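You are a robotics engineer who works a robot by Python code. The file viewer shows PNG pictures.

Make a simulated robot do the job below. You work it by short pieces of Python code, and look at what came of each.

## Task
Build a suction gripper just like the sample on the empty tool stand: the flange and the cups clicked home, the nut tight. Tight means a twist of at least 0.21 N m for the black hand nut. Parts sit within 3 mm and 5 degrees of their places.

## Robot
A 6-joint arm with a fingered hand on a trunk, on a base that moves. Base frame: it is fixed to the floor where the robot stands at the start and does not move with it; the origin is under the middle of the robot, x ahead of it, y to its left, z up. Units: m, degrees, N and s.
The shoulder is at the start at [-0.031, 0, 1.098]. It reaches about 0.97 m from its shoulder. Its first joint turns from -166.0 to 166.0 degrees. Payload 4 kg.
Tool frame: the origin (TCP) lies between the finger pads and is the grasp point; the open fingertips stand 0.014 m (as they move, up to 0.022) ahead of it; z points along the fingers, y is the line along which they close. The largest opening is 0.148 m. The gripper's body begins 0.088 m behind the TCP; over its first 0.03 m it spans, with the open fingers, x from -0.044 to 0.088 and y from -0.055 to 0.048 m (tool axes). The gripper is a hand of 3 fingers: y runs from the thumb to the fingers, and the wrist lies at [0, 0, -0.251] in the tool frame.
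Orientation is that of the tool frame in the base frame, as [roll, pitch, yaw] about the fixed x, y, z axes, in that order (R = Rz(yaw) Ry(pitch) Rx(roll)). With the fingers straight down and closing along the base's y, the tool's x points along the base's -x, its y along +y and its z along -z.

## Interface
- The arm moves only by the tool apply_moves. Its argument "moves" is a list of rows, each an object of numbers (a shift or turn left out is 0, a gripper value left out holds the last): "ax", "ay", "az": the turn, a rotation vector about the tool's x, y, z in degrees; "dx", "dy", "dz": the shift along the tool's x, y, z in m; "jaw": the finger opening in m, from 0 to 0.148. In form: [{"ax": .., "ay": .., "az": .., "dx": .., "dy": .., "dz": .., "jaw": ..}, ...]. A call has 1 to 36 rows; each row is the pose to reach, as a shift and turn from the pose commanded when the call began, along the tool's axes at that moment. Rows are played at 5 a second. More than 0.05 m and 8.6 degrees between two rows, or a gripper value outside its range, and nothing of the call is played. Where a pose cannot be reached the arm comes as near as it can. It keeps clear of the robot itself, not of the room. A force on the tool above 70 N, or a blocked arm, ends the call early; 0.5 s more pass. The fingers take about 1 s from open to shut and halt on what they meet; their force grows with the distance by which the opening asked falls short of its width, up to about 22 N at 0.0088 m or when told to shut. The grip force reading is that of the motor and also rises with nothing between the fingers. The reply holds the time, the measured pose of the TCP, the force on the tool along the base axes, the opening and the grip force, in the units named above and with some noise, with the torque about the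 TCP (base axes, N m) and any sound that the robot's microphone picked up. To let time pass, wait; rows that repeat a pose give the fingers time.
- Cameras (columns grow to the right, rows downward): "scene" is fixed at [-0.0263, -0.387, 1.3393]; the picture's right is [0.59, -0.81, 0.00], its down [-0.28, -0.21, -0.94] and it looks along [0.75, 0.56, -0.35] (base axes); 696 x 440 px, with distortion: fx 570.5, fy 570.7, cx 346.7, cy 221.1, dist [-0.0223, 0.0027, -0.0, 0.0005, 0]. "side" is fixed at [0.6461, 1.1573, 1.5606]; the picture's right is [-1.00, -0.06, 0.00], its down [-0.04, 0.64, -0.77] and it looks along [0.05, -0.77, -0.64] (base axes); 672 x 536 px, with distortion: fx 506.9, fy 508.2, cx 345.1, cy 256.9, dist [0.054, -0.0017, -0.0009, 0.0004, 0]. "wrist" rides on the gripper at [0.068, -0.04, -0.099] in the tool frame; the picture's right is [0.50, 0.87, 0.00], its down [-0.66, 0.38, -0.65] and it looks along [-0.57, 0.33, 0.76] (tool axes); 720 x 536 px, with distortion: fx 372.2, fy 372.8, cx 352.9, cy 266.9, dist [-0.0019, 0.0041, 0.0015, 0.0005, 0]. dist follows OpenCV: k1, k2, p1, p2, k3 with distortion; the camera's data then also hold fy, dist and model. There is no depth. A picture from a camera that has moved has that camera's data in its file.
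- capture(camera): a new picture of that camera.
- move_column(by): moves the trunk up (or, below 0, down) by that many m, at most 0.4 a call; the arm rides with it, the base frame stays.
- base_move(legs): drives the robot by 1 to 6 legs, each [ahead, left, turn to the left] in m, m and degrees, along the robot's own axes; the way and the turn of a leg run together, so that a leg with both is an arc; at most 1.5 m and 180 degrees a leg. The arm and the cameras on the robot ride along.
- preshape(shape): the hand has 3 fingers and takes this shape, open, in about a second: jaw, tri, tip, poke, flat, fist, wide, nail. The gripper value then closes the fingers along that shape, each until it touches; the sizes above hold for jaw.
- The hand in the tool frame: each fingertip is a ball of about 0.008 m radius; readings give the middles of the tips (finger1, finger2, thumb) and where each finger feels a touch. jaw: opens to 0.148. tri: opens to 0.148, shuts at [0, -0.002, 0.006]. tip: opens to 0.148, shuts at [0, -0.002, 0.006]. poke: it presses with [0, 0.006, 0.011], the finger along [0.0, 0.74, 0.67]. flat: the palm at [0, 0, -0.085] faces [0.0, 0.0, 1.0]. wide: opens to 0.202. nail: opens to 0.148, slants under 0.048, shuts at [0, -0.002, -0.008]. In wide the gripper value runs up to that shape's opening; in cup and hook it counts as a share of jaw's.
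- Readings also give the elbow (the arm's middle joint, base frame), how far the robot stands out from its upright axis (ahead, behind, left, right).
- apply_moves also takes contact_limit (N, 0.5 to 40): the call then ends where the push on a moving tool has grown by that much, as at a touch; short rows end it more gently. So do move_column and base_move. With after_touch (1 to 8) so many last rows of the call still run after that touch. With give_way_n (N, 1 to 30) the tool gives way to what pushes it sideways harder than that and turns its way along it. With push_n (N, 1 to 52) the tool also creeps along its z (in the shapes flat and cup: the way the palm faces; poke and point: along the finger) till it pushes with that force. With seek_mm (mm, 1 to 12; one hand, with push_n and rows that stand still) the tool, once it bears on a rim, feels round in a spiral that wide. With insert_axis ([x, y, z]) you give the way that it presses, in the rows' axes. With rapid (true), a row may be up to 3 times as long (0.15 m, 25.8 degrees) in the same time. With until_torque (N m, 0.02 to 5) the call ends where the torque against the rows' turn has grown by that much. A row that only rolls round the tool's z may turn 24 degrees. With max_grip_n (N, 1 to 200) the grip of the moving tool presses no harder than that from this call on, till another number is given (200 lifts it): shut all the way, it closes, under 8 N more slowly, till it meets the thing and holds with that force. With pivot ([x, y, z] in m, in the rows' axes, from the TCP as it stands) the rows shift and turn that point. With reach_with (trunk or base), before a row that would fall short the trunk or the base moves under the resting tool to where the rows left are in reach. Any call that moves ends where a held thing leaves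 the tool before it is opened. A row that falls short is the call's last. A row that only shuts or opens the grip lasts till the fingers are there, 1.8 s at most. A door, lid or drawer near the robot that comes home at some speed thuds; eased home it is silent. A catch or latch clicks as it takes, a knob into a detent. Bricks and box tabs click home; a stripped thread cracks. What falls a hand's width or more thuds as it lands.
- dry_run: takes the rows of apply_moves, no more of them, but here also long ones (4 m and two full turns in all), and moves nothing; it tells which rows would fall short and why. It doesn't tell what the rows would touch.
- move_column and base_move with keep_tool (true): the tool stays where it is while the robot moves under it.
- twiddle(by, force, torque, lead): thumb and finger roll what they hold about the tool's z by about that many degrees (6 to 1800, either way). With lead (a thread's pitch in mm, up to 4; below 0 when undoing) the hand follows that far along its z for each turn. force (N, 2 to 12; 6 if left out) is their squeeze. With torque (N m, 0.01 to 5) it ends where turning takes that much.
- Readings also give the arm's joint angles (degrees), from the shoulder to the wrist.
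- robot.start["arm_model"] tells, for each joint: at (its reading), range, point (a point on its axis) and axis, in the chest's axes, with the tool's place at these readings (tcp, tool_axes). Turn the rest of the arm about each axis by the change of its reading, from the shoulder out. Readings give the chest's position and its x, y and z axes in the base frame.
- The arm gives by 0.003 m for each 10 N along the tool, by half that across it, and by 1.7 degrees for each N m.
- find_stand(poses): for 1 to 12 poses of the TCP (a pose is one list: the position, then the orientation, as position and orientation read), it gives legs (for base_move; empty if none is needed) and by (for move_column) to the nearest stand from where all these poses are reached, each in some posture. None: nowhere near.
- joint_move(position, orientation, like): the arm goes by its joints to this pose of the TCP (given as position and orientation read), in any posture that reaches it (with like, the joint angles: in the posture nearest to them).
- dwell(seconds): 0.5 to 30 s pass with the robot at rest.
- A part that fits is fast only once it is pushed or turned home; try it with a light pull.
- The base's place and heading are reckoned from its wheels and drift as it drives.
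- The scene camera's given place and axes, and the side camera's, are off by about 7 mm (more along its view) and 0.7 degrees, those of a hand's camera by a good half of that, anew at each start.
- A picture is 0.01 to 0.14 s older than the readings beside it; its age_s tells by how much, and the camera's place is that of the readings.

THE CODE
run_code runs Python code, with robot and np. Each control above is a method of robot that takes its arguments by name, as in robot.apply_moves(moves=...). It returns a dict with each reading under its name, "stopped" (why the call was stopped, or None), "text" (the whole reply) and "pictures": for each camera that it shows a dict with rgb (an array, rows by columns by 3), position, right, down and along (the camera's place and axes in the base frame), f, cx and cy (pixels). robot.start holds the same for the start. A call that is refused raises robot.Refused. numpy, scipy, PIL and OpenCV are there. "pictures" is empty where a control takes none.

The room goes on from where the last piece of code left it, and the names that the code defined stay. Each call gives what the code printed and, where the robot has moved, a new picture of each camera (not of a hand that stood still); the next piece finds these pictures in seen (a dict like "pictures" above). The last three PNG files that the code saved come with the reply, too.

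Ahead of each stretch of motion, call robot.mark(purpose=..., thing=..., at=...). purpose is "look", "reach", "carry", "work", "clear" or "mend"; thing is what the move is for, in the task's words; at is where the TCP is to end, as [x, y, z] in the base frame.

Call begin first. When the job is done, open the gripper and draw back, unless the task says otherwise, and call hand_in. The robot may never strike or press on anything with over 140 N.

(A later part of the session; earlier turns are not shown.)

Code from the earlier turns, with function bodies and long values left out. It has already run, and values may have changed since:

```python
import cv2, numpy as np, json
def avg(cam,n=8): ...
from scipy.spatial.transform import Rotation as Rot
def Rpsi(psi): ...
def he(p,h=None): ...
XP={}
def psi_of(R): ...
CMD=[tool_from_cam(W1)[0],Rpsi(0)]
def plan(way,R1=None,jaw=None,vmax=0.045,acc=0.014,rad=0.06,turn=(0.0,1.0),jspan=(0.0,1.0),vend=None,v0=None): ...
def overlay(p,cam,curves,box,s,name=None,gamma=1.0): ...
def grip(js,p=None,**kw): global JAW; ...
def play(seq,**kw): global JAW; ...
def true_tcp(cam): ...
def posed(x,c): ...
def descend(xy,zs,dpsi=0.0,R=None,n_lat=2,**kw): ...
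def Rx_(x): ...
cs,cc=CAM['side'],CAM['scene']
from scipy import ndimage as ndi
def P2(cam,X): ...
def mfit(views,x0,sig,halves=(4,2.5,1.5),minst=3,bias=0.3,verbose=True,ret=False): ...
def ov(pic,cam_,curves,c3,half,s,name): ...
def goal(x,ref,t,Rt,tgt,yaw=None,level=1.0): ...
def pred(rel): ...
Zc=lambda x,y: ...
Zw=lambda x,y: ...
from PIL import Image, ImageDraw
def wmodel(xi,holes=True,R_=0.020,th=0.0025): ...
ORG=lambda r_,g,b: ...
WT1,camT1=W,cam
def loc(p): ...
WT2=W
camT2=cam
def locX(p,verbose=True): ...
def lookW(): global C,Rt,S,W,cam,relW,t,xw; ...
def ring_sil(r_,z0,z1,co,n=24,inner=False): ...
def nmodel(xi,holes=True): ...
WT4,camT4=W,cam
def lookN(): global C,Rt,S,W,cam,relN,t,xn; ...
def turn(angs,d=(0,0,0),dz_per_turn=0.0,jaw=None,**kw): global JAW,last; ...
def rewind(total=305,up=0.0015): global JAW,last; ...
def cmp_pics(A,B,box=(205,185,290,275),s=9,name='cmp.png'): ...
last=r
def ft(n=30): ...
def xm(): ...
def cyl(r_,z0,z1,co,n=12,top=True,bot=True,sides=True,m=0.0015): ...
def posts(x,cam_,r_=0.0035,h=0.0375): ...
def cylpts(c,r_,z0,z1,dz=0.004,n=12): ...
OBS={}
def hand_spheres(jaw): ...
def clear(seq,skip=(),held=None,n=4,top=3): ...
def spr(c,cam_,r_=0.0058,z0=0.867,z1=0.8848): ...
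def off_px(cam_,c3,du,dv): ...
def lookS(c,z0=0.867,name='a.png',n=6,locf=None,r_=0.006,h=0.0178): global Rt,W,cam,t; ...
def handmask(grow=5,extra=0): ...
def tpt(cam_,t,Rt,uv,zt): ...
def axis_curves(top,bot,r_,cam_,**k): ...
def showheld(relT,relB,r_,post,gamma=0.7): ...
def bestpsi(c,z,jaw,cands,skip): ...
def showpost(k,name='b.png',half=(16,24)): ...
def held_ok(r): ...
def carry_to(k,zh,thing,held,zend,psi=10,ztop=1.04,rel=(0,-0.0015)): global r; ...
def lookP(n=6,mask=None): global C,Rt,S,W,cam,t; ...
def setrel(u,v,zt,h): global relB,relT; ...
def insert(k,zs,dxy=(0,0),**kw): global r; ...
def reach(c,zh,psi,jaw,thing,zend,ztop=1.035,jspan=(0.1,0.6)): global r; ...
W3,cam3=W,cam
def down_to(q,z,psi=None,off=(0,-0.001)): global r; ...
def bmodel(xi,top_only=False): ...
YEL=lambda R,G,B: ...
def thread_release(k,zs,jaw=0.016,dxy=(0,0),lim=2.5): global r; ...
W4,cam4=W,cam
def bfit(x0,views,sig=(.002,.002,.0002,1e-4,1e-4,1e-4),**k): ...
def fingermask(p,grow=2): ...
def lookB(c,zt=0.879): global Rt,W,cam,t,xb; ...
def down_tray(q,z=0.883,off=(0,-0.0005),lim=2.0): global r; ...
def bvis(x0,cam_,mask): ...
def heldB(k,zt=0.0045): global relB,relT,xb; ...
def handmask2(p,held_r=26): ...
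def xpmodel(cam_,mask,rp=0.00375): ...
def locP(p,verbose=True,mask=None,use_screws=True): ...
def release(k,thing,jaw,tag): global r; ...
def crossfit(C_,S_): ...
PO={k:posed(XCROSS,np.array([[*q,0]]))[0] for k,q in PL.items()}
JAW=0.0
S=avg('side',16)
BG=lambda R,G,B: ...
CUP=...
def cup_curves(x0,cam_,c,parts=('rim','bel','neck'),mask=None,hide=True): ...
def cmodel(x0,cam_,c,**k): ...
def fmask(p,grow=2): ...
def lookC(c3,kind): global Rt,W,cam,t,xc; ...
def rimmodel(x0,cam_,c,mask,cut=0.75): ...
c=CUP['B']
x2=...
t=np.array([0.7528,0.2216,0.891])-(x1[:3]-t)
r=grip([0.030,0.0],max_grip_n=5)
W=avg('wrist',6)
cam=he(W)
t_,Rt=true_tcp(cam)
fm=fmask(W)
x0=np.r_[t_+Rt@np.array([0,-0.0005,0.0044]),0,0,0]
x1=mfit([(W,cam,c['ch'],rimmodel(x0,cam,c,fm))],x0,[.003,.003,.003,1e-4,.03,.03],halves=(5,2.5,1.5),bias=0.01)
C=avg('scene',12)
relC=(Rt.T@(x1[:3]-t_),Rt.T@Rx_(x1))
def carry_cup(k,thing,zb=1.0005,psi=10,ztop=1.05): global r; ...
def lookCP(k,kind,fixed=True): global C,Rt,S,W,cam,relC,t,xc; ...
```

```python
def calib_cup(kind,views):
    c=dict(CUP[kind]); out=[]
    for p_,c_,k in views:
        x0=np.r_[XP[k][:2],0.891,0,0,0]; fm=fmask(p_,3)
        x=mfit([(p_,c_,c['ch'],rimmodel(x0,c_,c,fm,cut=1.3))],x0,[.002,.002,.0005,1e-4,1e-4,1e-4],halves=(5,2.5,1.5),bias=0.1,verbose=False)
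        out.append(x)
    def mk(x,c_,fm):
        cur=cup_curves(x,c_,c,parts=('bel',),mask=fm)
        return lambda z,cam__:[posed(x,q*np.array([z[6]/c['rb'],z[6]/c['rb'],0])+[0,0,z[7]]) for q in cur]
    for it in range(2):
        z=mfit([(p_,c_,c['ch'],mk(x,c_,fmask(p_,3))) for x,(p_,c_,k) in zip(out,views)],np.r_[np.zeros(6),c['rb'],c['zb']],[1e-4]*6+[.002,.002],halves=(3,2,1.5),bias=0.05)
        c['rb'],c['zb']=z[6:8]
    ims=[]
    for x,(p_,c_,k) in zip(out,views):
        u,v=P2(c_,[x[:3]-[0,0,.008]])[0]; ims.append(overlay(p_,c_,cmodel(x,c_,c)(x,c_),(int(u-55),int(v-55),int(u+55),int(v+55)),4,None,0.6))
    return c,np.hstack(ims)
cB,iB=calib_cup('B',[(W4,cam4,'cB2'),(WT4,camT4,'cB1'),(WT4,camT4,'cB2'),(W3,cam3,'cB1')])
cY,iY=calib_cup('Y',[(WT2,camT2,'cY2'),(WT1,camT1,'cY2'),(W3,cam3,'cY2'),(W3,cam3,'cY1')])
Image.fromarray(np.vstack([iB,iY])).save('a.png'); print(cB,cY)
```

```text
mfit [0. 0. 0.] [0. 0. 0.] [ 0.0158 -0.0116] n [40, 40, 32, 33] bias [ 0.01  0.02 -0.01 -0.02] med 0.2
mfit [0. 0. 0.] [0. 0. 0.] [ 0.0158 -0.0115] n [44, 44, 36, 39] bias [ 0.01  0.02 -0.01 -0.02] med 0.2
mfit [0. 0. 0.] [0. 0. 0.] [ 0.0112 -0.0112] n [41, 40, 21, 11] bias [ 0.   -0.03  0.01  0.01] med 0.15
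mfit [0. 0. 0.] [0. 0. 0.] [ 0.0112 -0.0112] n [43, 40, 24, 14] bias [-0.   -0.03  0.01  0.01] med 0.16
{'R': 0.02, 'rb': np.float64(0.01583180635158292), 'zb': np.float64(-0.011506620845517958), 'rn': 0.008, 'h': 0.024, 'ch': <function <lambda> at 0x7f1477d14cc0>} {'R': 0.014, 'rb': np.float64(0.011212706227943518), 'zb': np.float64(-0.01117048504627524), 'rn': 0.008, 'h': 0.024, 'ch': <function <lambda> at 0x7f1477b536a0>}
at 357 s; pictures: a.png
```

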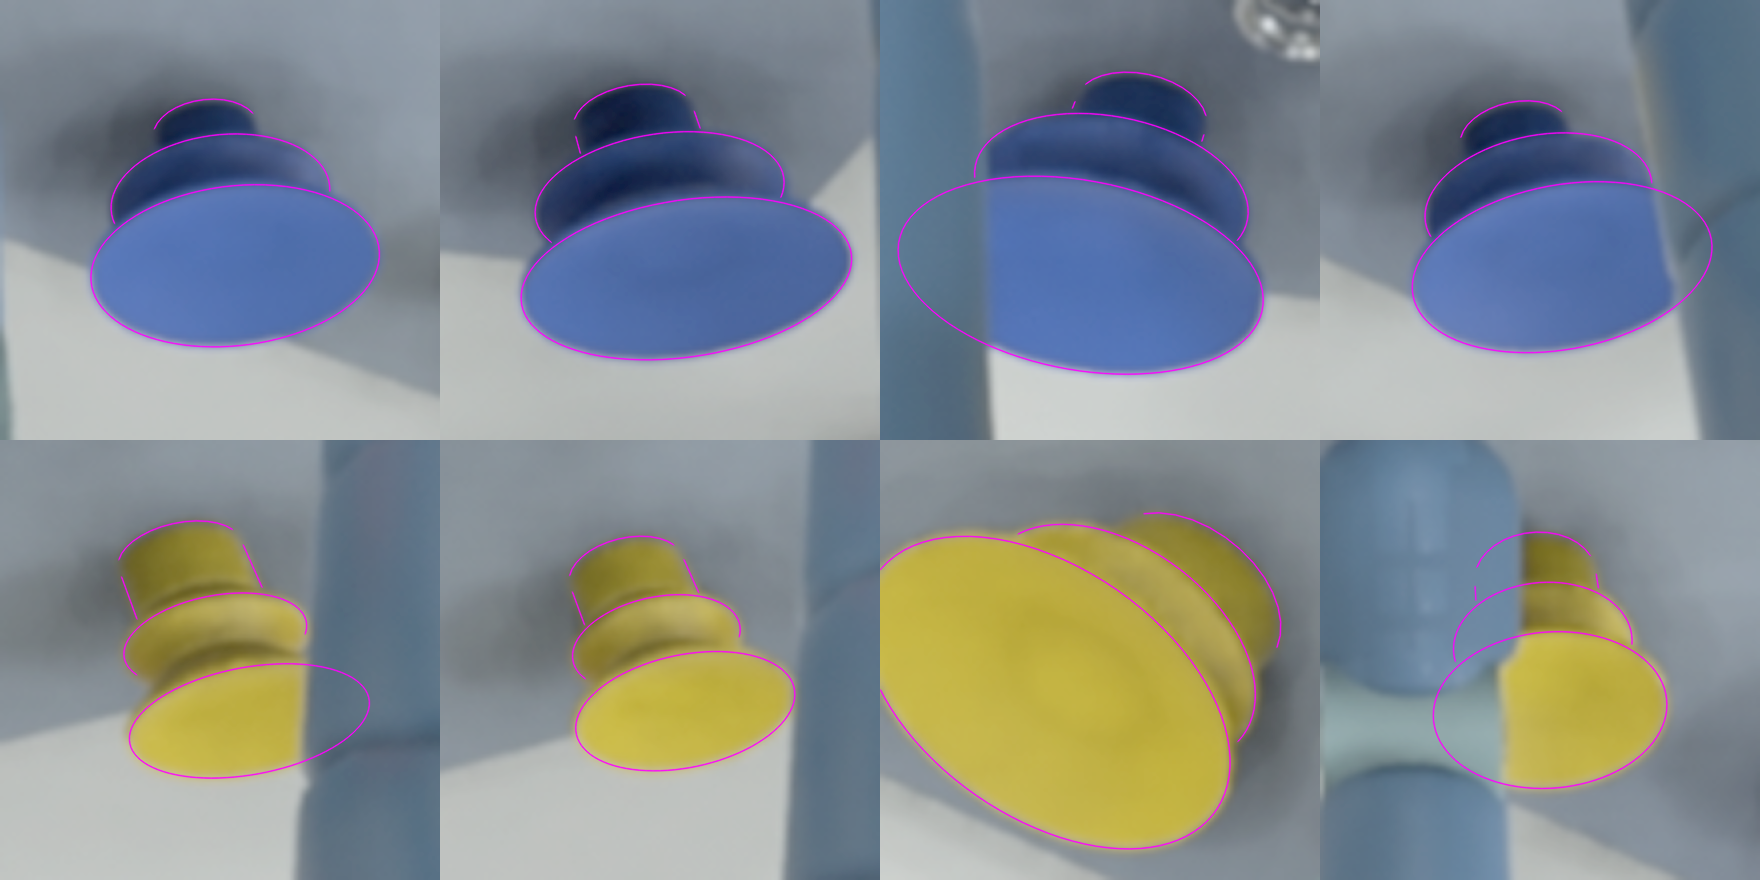

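```python
CUP['B'].update(rb=0.0159,zb=-0.0114,rn=0.0078); CUP['Y'].update(rb=0.0112,zb=-0.0112,rn=0.0078)
def fingers_px(cam_,shape,grow=0.0):
    """mask of the fingers in a fixed camera from the hand model"""
    m=np.zeros(shape[:2],np.uint8); tips=np.array(last['fingertips']); rr=np.hypot(tips[:,0],tips[:,1]).mean()
    H=hand_spheres(2*(rr-0.008))[:-3]; Q=(Rt@H[:,:3].T).T+t; d=np.linalg.norm(Q-cam_['position'],axis=1); d0=np.linalg.norm(t-cam_['position'])
    for q,h,di in zip(Q,H,d):
        if di<d0+0.008:
            u,v=P2(cam_,[q])[0]; cv2.circle(m,(int(round(u)),int(round(v))),int(round((h[3]+grow)*cam_['f']/di+0.6)),1,-1)
    return m>0
def fitcup(k,kind,show_=True):
    global xc,relC
    c=CUP[kind]; fm=fmask(W); x=pred(relC)
    for hv in((4,2.5),(2,1.5)):
        cur=[q for q in cup_curves(x,cam,c,parts=('bel','neck'),mask=fm)]; rm=rimmodel(x,cam,c,fm,cut=0.8)
        wm=(lambda cur,rm:(lambda z,cam__:rm(z,cam__)+[posed(z,q) for q in cur]))(cur,rm)
        x=mfit([(W,cam,c['ch'],wm)],x,[.002,.002,.002,1e-4,.03,.03],halves=hv,bias=0.05,verbose=False)
    xw=x.copy(); vs=[(W,cam,c['ch'],wm)]
    for P_,c_ in((C,cc),(S,cs)):
        mm=cmodel(xw,c_,c,mask=fingers_px(c_,P_['rgb'].shape))
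        if len(mm(xw,c_)): vs.append((P_,c_,c['ch'],mm))
    xc=mfit(vs,xw,[.002,.002,.002,1e-4,.03,.03],halves=(2,1.5),bias=0.1)
    for nm,x in(('wrist',xw),('all',xc)):
        nb=posed(x,np.array([[0,0,-.024]]))[0]; print(nm,'rel',(Rt.T@(x[:3]-t)*1000).round(2),'rim off',((x[:3]-PO[k])*1000).round(2),'neck off',((nb-PO[k])*1000).round(2),'axis',Rx_(x)[:,2].round(3))
    relC=(Rt.T@(xc[:3]-t),Rt.T@Rx_(xc))
    b=PO[k]; pcs=lambda c_:[q+b for q in cyl(.0037,.029,.0368,np.array(c_['position'])-b,m=0,bot=False)+cyl(.008,.0175,.0295,np.array(c_['position'])-b,m=0)]
    box=(285,135,435,285)
    Image.fromarray(np.hstack([overlay(W,cam,[],box,4,None,0.7),overlay(W,cam,cmodel(xc,cam,c,mask=fm)(xc,cam)+pcs(cam),box,4,None,0.7)])).save('a.png')
    ims=[]
    for P_,c_ in((C,cc),(S,cs)):
        u,v=P2(c_,[nb])[0]; box=(int(u-17),int(v-22),int(u+17),int(v+18))
        ims+=[overlay(P_,c_,[],box,12,None,0.8),overlay(P_,c_,cmodel(xc,c_,c)(xc,c_)+pcs(c_),box,12,None,0.8)]
    Image.fromarray(np.hstack(ims)).save('b.png')
def lookCP(k,kind,fit=True):
    global W,C,S,cam,t,Rt
    W=avg('wrist',6); C=avg('scene',14); S=avg('side',14)
    m=handmask2(W,held_r=1).astype(np.uint8); cv2.ellipse(m,(361,222),(66,58) if kind=='B' else (48,52),0,0,360,1,-1)
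    for poly in([(0,536),(0,480),(72,240),(78,188),(180,190),(225,170),(290,172),(290,260),(190,290),(190,536)],[(450,150),(520,150),(570,185),(655,190),(660,250),(720,480),(720,536),(540,536),(530,280),(450,230)]): cv2.fillPoly(m,[np.array(poly,np.int32)],1)
    cam=locP(W,mask=m>0); t,Rt=true_tcp(cam); print('tcp',t,round(psi_of(Rt),1),Rt[:,2].round(4))
    if fit: fitcup(k,kind)
fitcup('+y','B')
```

```text
mfit [0.6778 0.4565 1.0253] [-0.07 -0.15  1.09] [] n [80, 118, 89] bias [-0.1  -0.12 -0.06] med 0.2
wrist rel [-0.72  0.29  4.12] rim off [-3.16 -0.28 71.45] neck off [-3.42 -0.22 47.45] axis [ 0.011 -0.003  1.   ]
all rel [-0.45  0.1   3.58] rim off [-3.41 -0.53 71.97] neck off [-3.87 -0.59 47.98] axis [0.019 0.003 1.   ]
at 357 s; pictures: a.png, b.png
```

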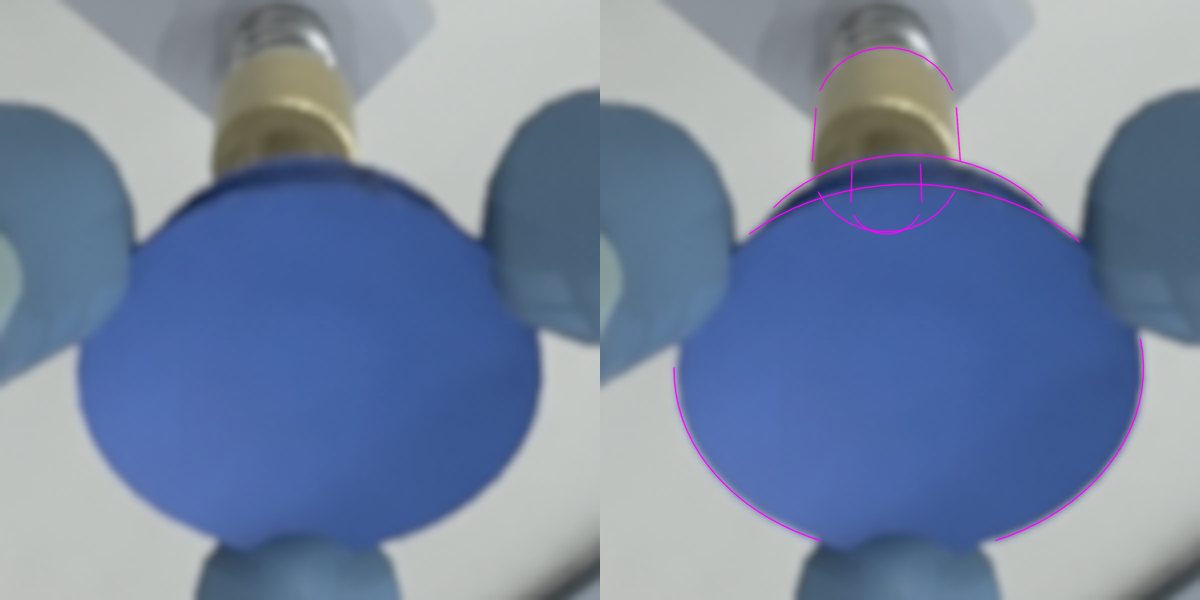

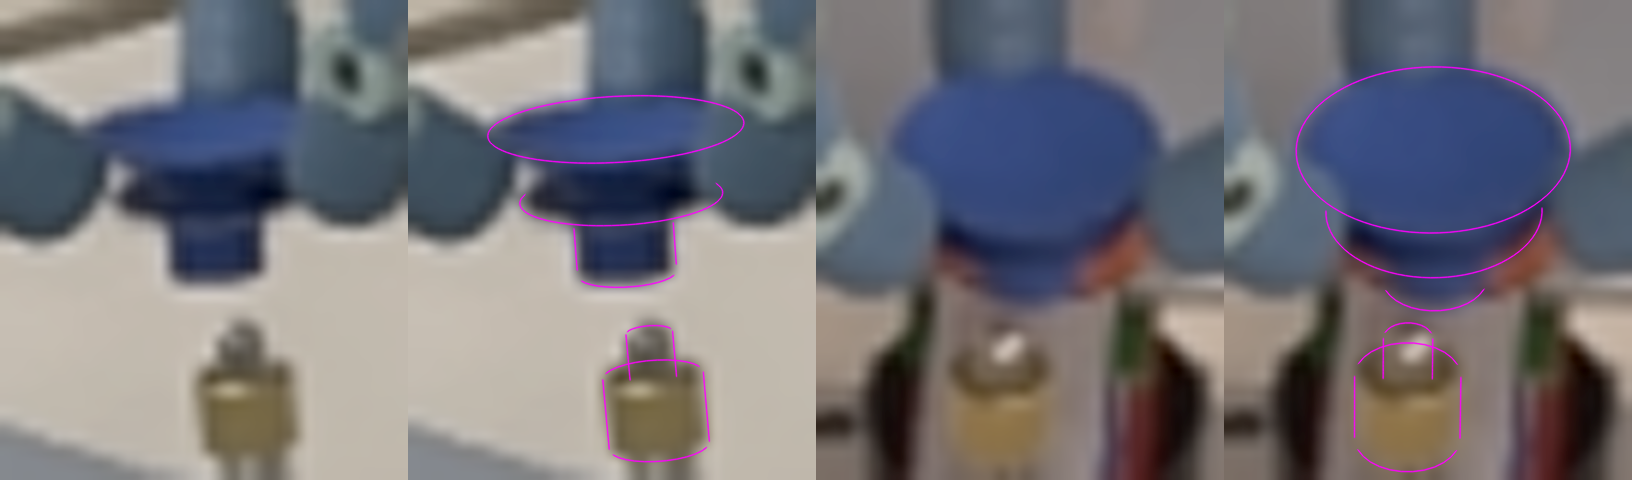

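```python
import inspect
lookCP('+y','B')
```

```text
['tL_nr', 'tL_fr', 'sa_nr']
pnp mm [-1.109   0.3293  0.8061] deg [ 0.0185  0.0387 -0.024 ] res [ 0.2  0.4 -0.1 -0.4 -0.1 -0. ]
mfit [0.6793 0.3816 0.9535] [-1.37 -0.    0.1 ] [] n [140] bias [0.22] med 0.2
locP shift mm [-0.14  0.47 -0.2 ]
tcp [0.6774 0.4562 1.0289] 10.0 [ 0.0306  0.0251 -0.9992]
mfit [0.6779 0.4565 1.0254] [-0.08 -0.33  1.08] [] n [80, 117, 89] bias [-0.11 -0.12 -0.07] med 0.2
wrist rel [-0.72  0.32  4.15] rim off [-3.09 -0.34 71.39] neck off [-3.31 -0.29 47.39] axis [ 0.009 -0.002  1.   ]
all rel [-0.42  0.13  3.54] rim off [-3.37 -0.59 71.98] neck off [-3.82 -0.72 47.99] axis [0.019 0.006 1.   ]
at 357 s; pictures: a.png, b.png
```

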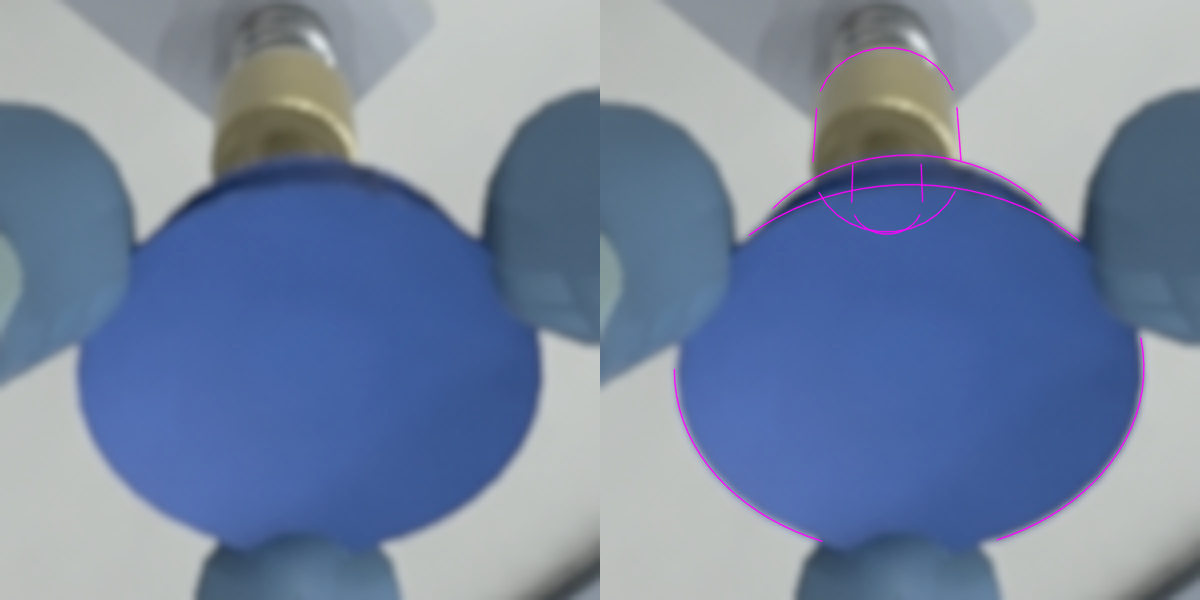

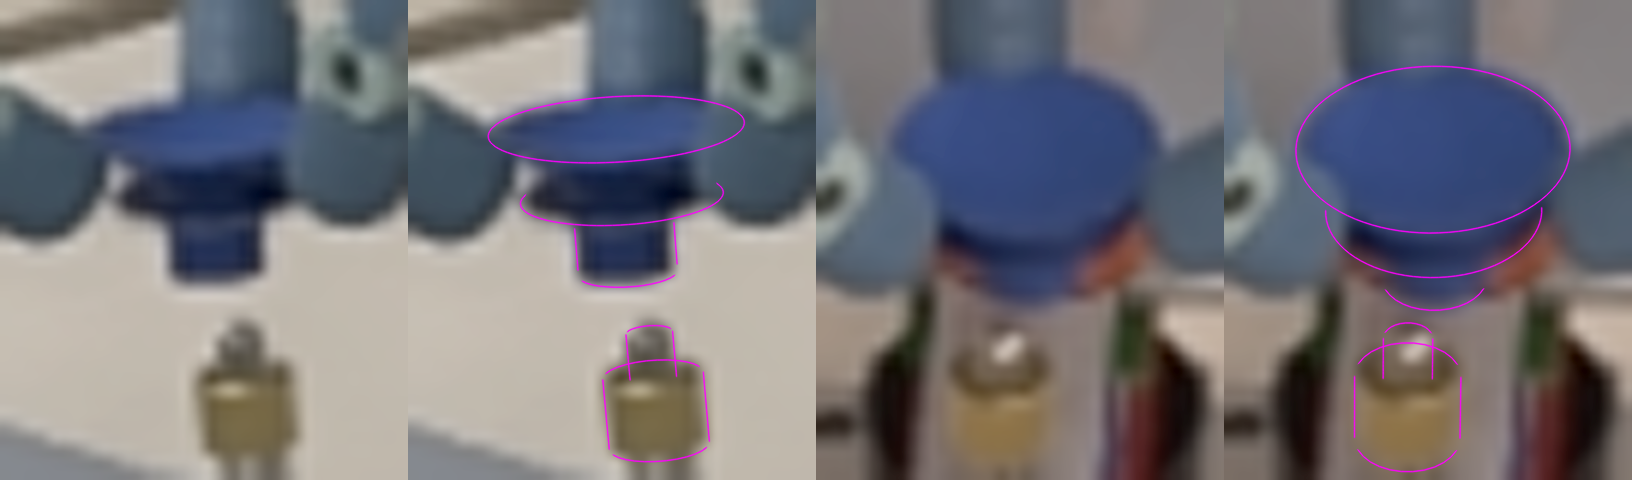

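```python
CMD[0]=t.copy(); CMD[1]=Rt.copy()
x_=xc.copy(); x_[4]*=0.6; x_[5]*=0.6
nb=posed(xc,np.array([[0,0,-.024]]))[0]
p,R=goal(xc,[0,0,-0.024],t,Rt,np.r_[PO['+y'][:2]+[-0.0001,-0.0001],0.9942],level=0.6)
print(p,R[:,2])
robot.mark(purpose='carry',thing='blue cup',at=[*p[:2],1.011])
r=descend(p[:2],[t[2]-0.002,t[2]-0.005,p[2]],R=R,n_lat=2)
lookCP('+y','B')
```

```text
[0.6808 0.4567 1.0217] [ 0.0419  0.0285 -0.9987]
clock=357.5 position=[0.6814, 0.4565, 1.0237] orientation=[178.8, 2.8, -169.8] force=[-0.4, 0.1, -0.1] moment=[-0.01, 0.03, -0.01] gripper_width=0.0363 finger_force=4.9 fingertips=[[0.023, 0.013, 0.0053], [-0.0224, 0.0134, 0.0062], [-0.0002, -0.0243, 0.005]] 
   > touch: [[0.0165, 0.0116, 0.002], [-0.0167, 0.0106, 0.0053], [0.0, -0.0176, 0.0045]]
   cam-tcp [0.6824 0.4566 1.0225] psi 10.22 zaxis [ 0.0458  0.0288 -0.9985] cmd [0.6808 0.4567 1.0217] 10.06
['tL_nr', 'tL_fr', 'sa_nr']
pnp mm [-1.1776  0.2286  0.2979] deg [ 0.0074  0.0295 -0.0106] res [ 0.1  0.2  0.2 -0.4 -0.1 -0. ]
mfit [0.6792 0.3817 0.9534] [-1.38  0.04  0.12] [] n [140] bias [0.2] med 0.21
locP shift mm [ 0.03  0.37 -0.09]
tcp [0.6813 0.4572 1.0227] 10.0 [ 0.0465  0.0291 -0.9985]
mfit [0.6819 0.4575 1.0191] [-0.1   0.02  0.03] [] n [79, 116, 95] bias [-0.1  -0.13 -0.06] med 0.22
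wrist rel [-0.7   0.31  4.15] rim off [ 0.92  0.64 65.19] neck off [ 1.11  0.82 41.2 ] axis [-0.008 -0.008  1.   ]
all rel [-0.42  0.14  3.59] rim off [ 0.65  0.41 65.74] neck off [ 0.64  0.42 41.74] axis [ 0. -0.  1.]
at 358 s; pictures: scene, wrist, side, a.png, b.png
```

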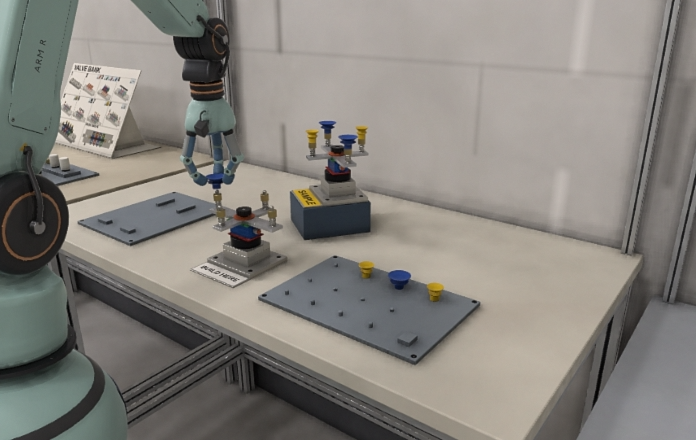

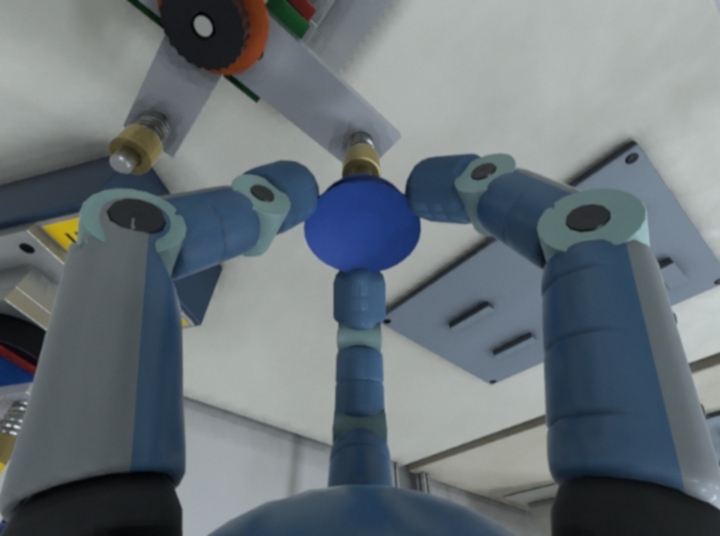

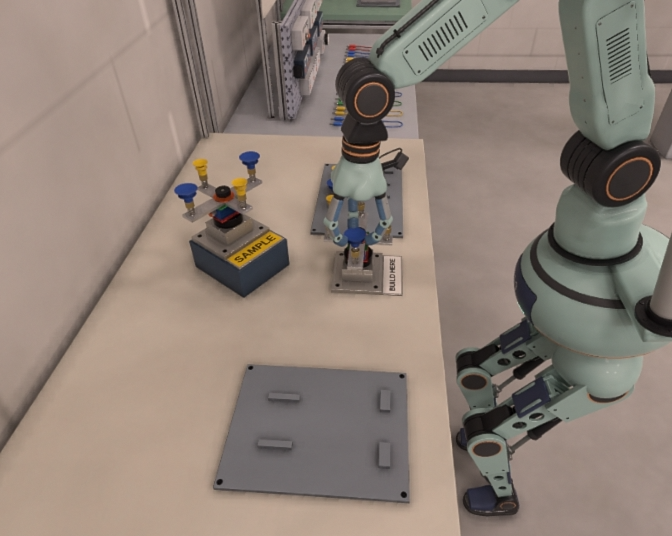

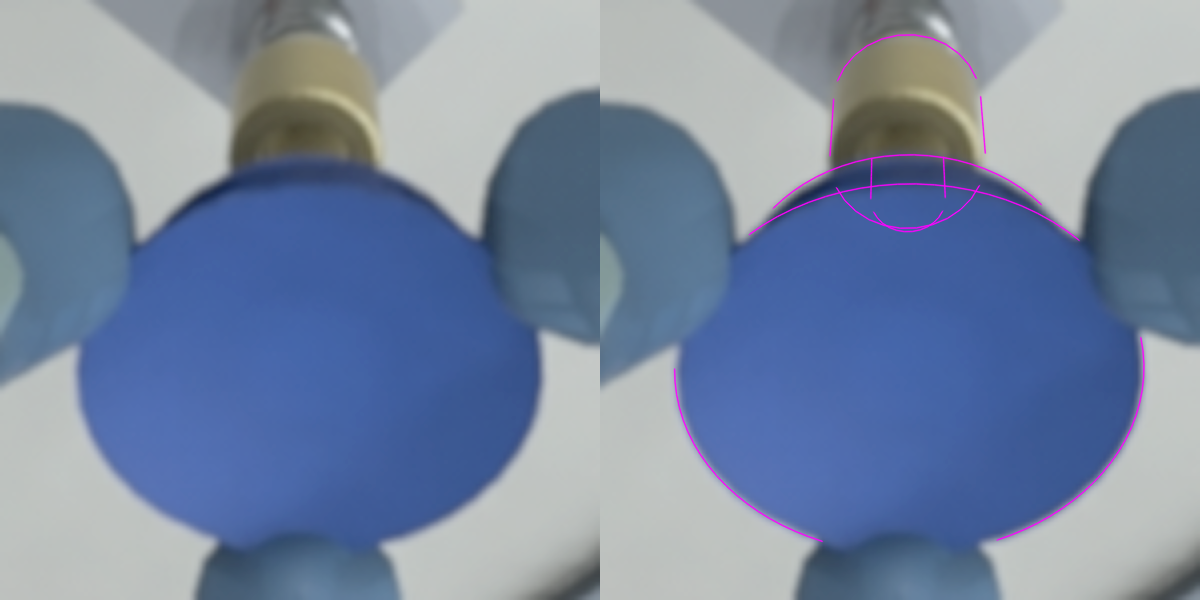

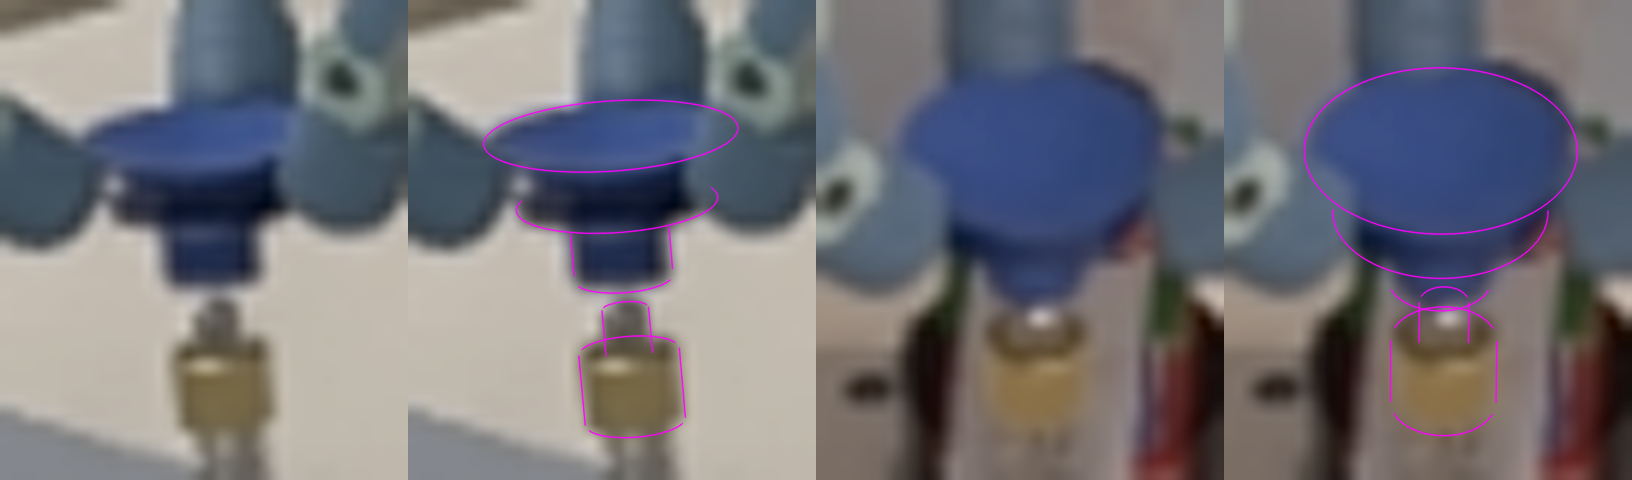

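```python
CMD[0]=t.copy(); CMD[1]=Rt.copy()
xy=t[:2]-np.array([0.0008,0.0005])
robot.mark(purpose='carry',thing='blue cup',at=[*xy,1.0105])
r=descend(xy,[t[2]-d for d in (0.002,0.004,0.006,0.008,0.010,0.012,0.0135)],R=Rt,n_lat=2,contact_limit=3)
lookCP('+y','B')
```

```text
clock=359.7 position=[0.6822, 0.4553, 1.0104] orientation=[178.8, 2.9, -169.8] force=[-0.4, 0.2, -0.3] moment=[0.02, 0.0, 0.0] gripper_width=0.0355 finger_force=4.8 fingertips=[[0.0206, 0.0129, 0.0054], [-0.0216, 0.0122, 0.0048], [0.0, -0.0229, 0.0051]] 
   > touch: [[0.0169, 0.011, 0.0028], [-0.0166, 0.0108, 0.004], [-0.0004, -0.0183, 0.0035]]
   > heard: snap
   > stopped in row 7: the force on the tool changed by as much as was asked; the commanded pose now lies on the row's line, as far along as the tool got
   STOPPED stopped in row 7: the force on the tool changed by as much as was asked; the commanded pose now lies on the row's line, as far along as the tool got
   cam-tcp [0.6814 0.4553 1.0082] psi 10.18 zaxis [ 0.0457  0.0297 -0.9985] cmd [0.6805 0.4567 1.0093] 10.04
['tL_nr', 'tL_fr', 'sa_nr']
pnp mm [-0.8357  0.6641  1.7198] deg [-0.0042  0.0087  0.0215] res [ 0.   0.1  0.3 -0.4 -0.1  0.1]
mfit [0.6791 0.3818 0.9534] [-1.31 -0.06  0.06] [] n [118] bias [0.14] med 0.13
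locP shift mm [ 0.15  0.31 -0.13]
tcp [0.681  0.4562 1.0099] 10.0 [ 0.0457  0.0315 -0.9985]
mfit [0.6813 0.4569 1.0075] [-0.18  0.17  0.17] [] n [74, 112, 82] bias [-0.11 -0.13 -0.08] med 0.24
wrist rel [-0.56  0.77  3.03] rim off [ 0.32  0.08 53.58] neck off [ 0.64  0.3  29.58] axis [-0.013 -0.009  1.   ]
all rel [-0.32  0.55  2.44] rim off [ 0.09 -0.19 54.16] neck off [ 0.02 -0.12 30.16] axis [ 0.003 -0.003  1.   ]
at 360 s; pictures: scene, wrist, side, a.png, b.png
```

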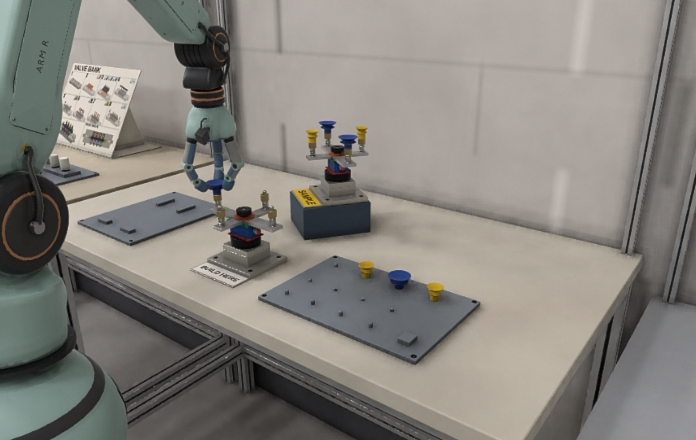

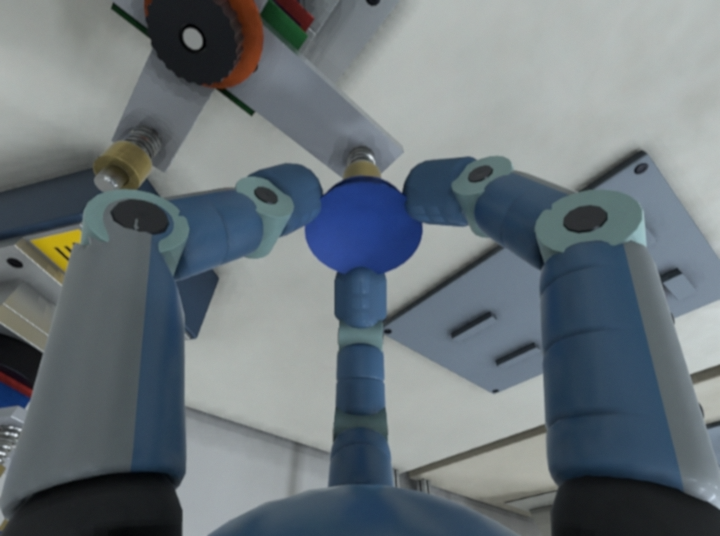

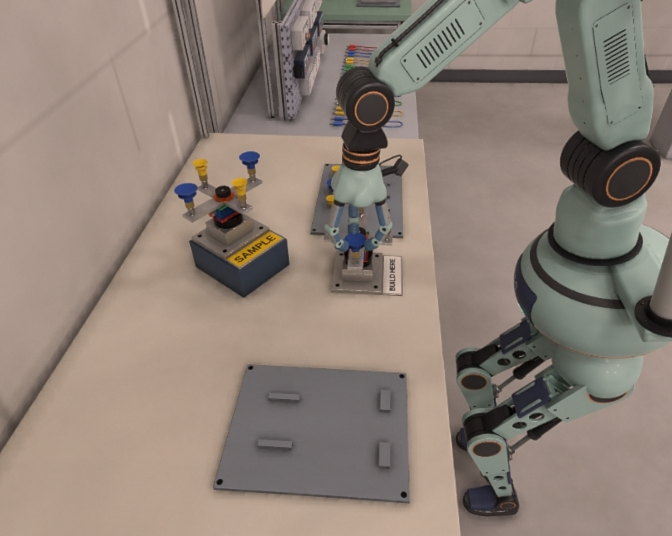

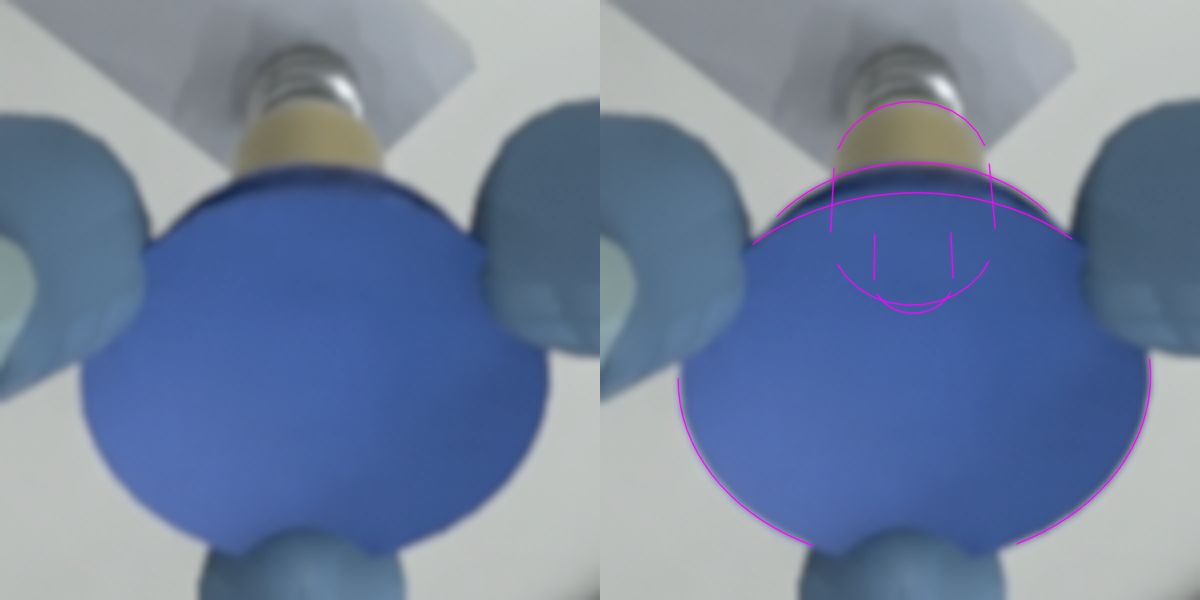

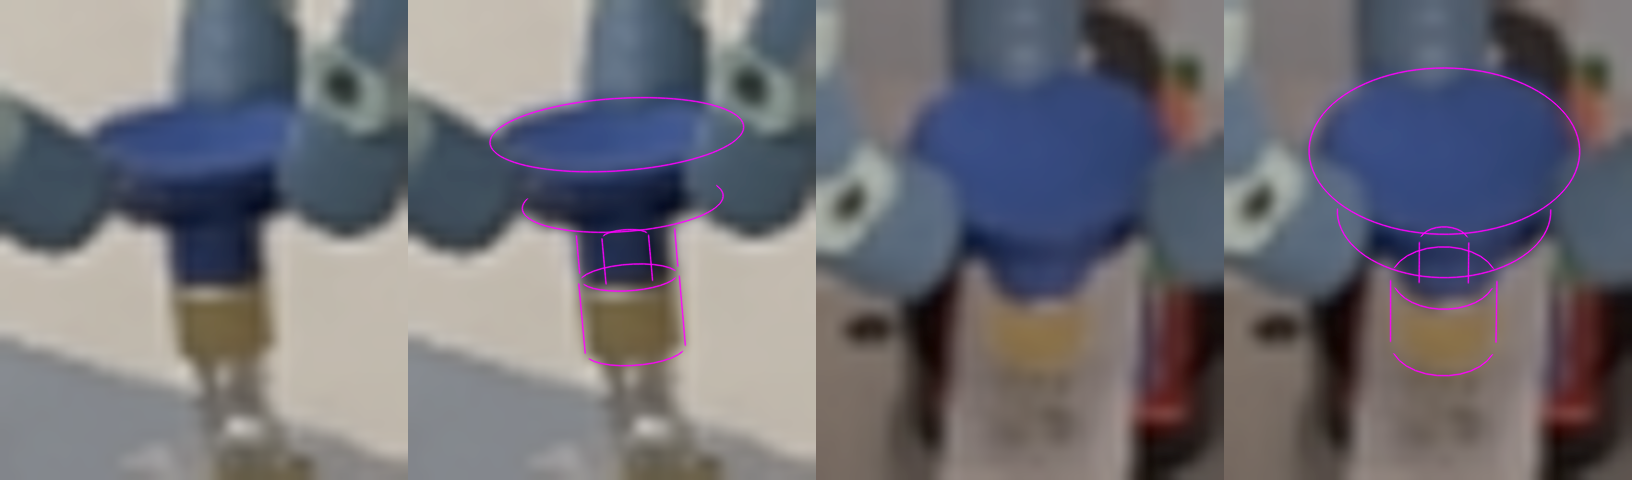

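```python
CMD[0]=t.copy(); CMD[1]=Rt.copy()
robot.mark(purpose='work',thing='blue cup',at=list(t+[0,0,0.0015]))
r=descend(t[:2],[t[2]+d for d in (0.0007,0.0014,0.0014,0.0014)],R=Rt,contact_limit=2.5)
lookCP('+y','B')
```

```text
clock=360.7 position=[0.6826, 0.4554, 1.0107] orientation=[178.8, 2.9, -169.8] force=[-1.4, 0.4, -0.8] moment=[0.03, 0.01, -0.02] gripper_width=0.0346 finger_force=5.4 fingertips=[[0.0223, 0.012, 0.0056], [-0.0216, 0.0122, 0.0048], [0.0, -0.0229, 0.0051]] 
   > touch: [[0.0183, 0.0111, 0.0038], [-0.0158, 0.011, 0.0043], [0.0001, -0.018, 0.003]]
   > stopped in row 2: the force on the tool changed by as much as was asked; the commanded pose now lies on the row's line, as far along as the tool got
   STOPPED stopped in row 2: the force on the tool changed by as much as was asked; the commanded pose now lies on the row's line, as far along as the tool got
   cam-tcp [0.6818 0.4555 1.0085] psi 10.17 zaxis [ 0.0455  0.0296 -0.9985] cmd [0.681  0.4562 1.0099] 9.96
['tL_nr', 'tL_fr', 'sa_nr']
pnp mm [-0.8367  0.6243  1.6863] deg [-0.0044  0.0088  0.0197] res [ 0.   0.1  0.4 -0.5 -0.1  0.1]
mfit [0.6791 0.3818 0.9535] [-1.29 -0.09  0.05] [] n [124] bias [0.15] med 0.12
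locP shift mm [ 0.14  0.34 -0.19]
tcp [0.6814 0.4563 1.0102] 9.9 [ 0.0453  0.0319 -0.9985]
mfit [0.6813 0.4567 1.0076] [-0.22  0.5   0.46] [] n [72, 113, 84] bias [-0.09 -0.13 -0.05] med 0.22
wrist rel [-0.03  0.54  3.16] rim off [ 0.27 -0.09 53.64] neck off [ 0.52  0.24 29.65] axis [-0.01  -0.013  1.   ]
all rel [0.19 0.31 2.59] rim off [ 0.07 -0.37 54.2 ] neck off [-0.13 -0.16 30.2 ] axis [ 0.008 -0.009  1.   ]
at 361 s; pictures: scene, wrist, side, a.png, b.png
```

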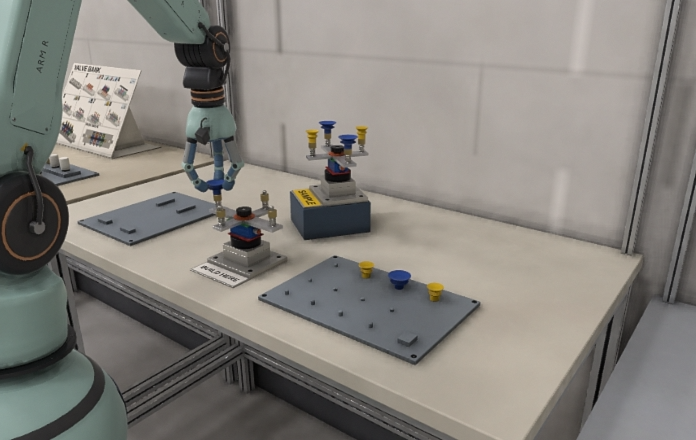

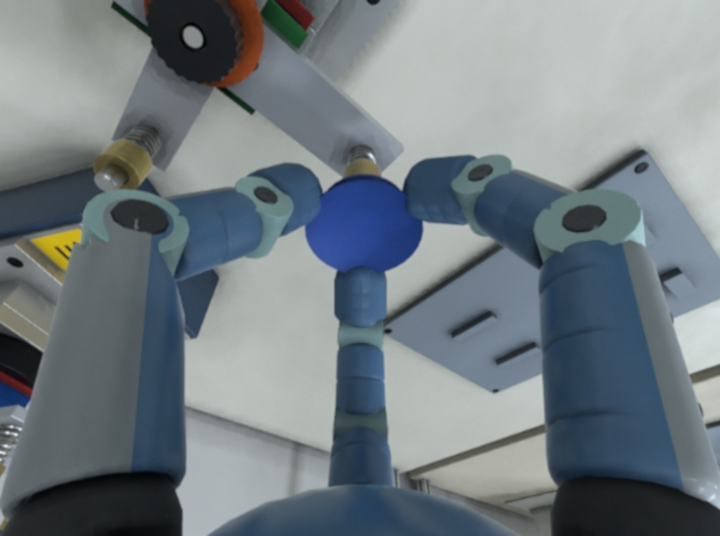

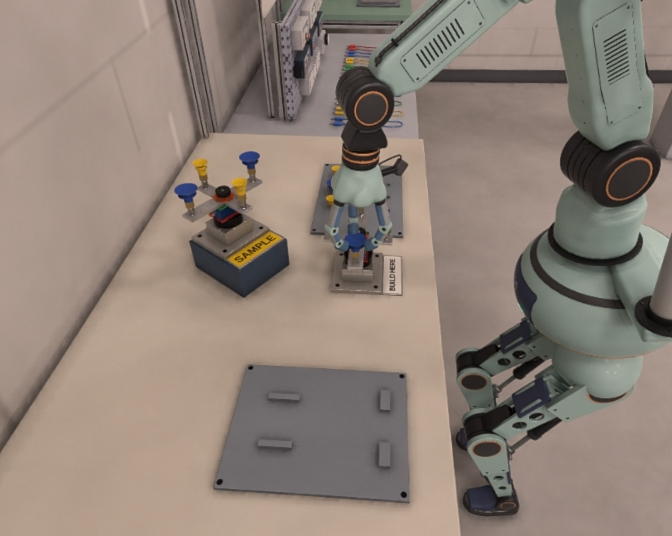

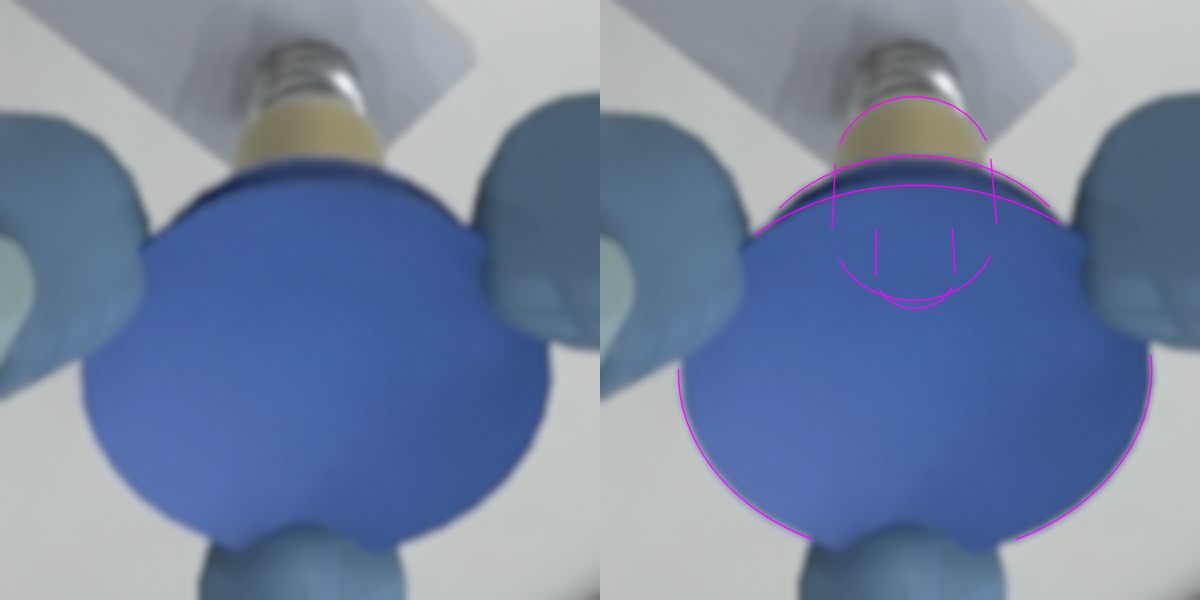

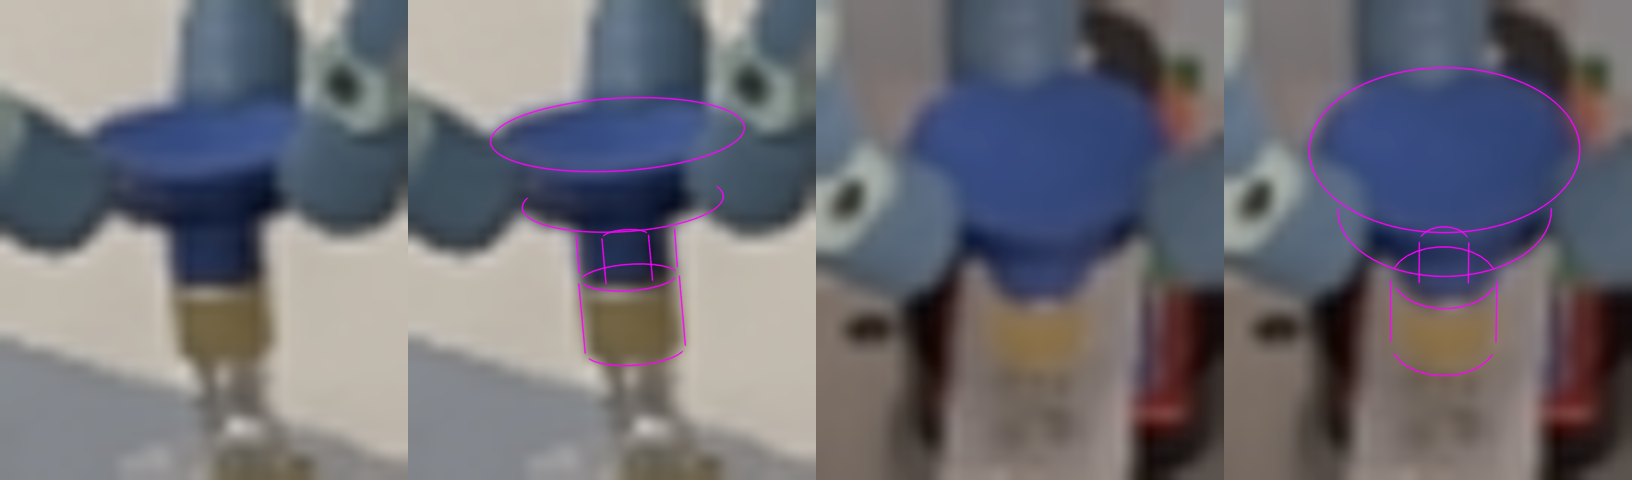

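```python
def addcup(k,kind):
    R_=CUP[kind]['R']; OBS['post'+k]=np.vstack([OBS['post'+k],cylpts(PO[k],.008,.983,.993),cylpts(PO[k],R_*0.8,.993,1.003),cylpts(PO[k],R_,1.003,1.0075),cylpts(PO[k],R_*0.5,1.006,1.0075)])
release('+y','blue cup',0.048,'cup'); addcup('+y','B')
print(list(OBS), {k:XP[k] for k in XP if k.startswith('c')})
tg=np.r_[XP['cY1'][:2],0.917]
seq=plan([[*CMD[0][:2],1.06],[*tg[:2],1.05],tg],Rpsi(10),0.038,rad=0.07,turn=(0.15,0.85),jspan=(0.2,0.7))
clear(seq,top=6)
```

```text
clock=361.7 position=[0.6834, 0.455, 1.0104] orientation=[178.8, 2.9, -169.8] force=[0.0, -0.6, -0.1] moment=[0.0, 0.0, 0.02] gripper_width=0.0486 finger_force=0.1 fingertips=[[0.027, 0.0166, 0.0055], [-0.0274, 0.0151, 0.0064], [-0.0002, -0.0313, 0.0057]] 
   > mean force: [-0.58, 0.37, -0.17]
   cam-tcp [0.6817 0.4543 1.0101] psi 10.23 zaxis [ 0.0445  0.0273 -0.9986] cmd [0.6814 0.4563 1.0102] 9.93
['post+y', 'post-y', 'post+x', 'post-x', 'cross', 'nut', 'cB2', 'cY1', 'cY2', 'pegs', 'pedestal'] {'cross': array([0.7818, 0.7369, 0.8815]), 'cr_h1': array([0.7815, 0.7188, 0.8815]), 'cr_h2': array([0.7817, 0.7549, 0.8815]), 'cB1': array([0.752 , 0.2215, 0.8912]), 'cY1': array([0.7517, 0.1514, 0.8912]), 'cB2': array([0.7507, 0.0815, 0.891 ]), 'cY2': array([0.7505, 0.0114, 0.8911])}
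gaps [('post+y', np.float64(5.7), 0), ('cY1', np.float64(16.5), 12), ('cB2', np.float64(19.6), 12), ('nut', np.float64(36.7), 0), ('cross', np.float64(44.2), 0), ('post+x', np.float64(47.8), 0)] rows 13
at 362 s; pictures: scene, wrist, side
```

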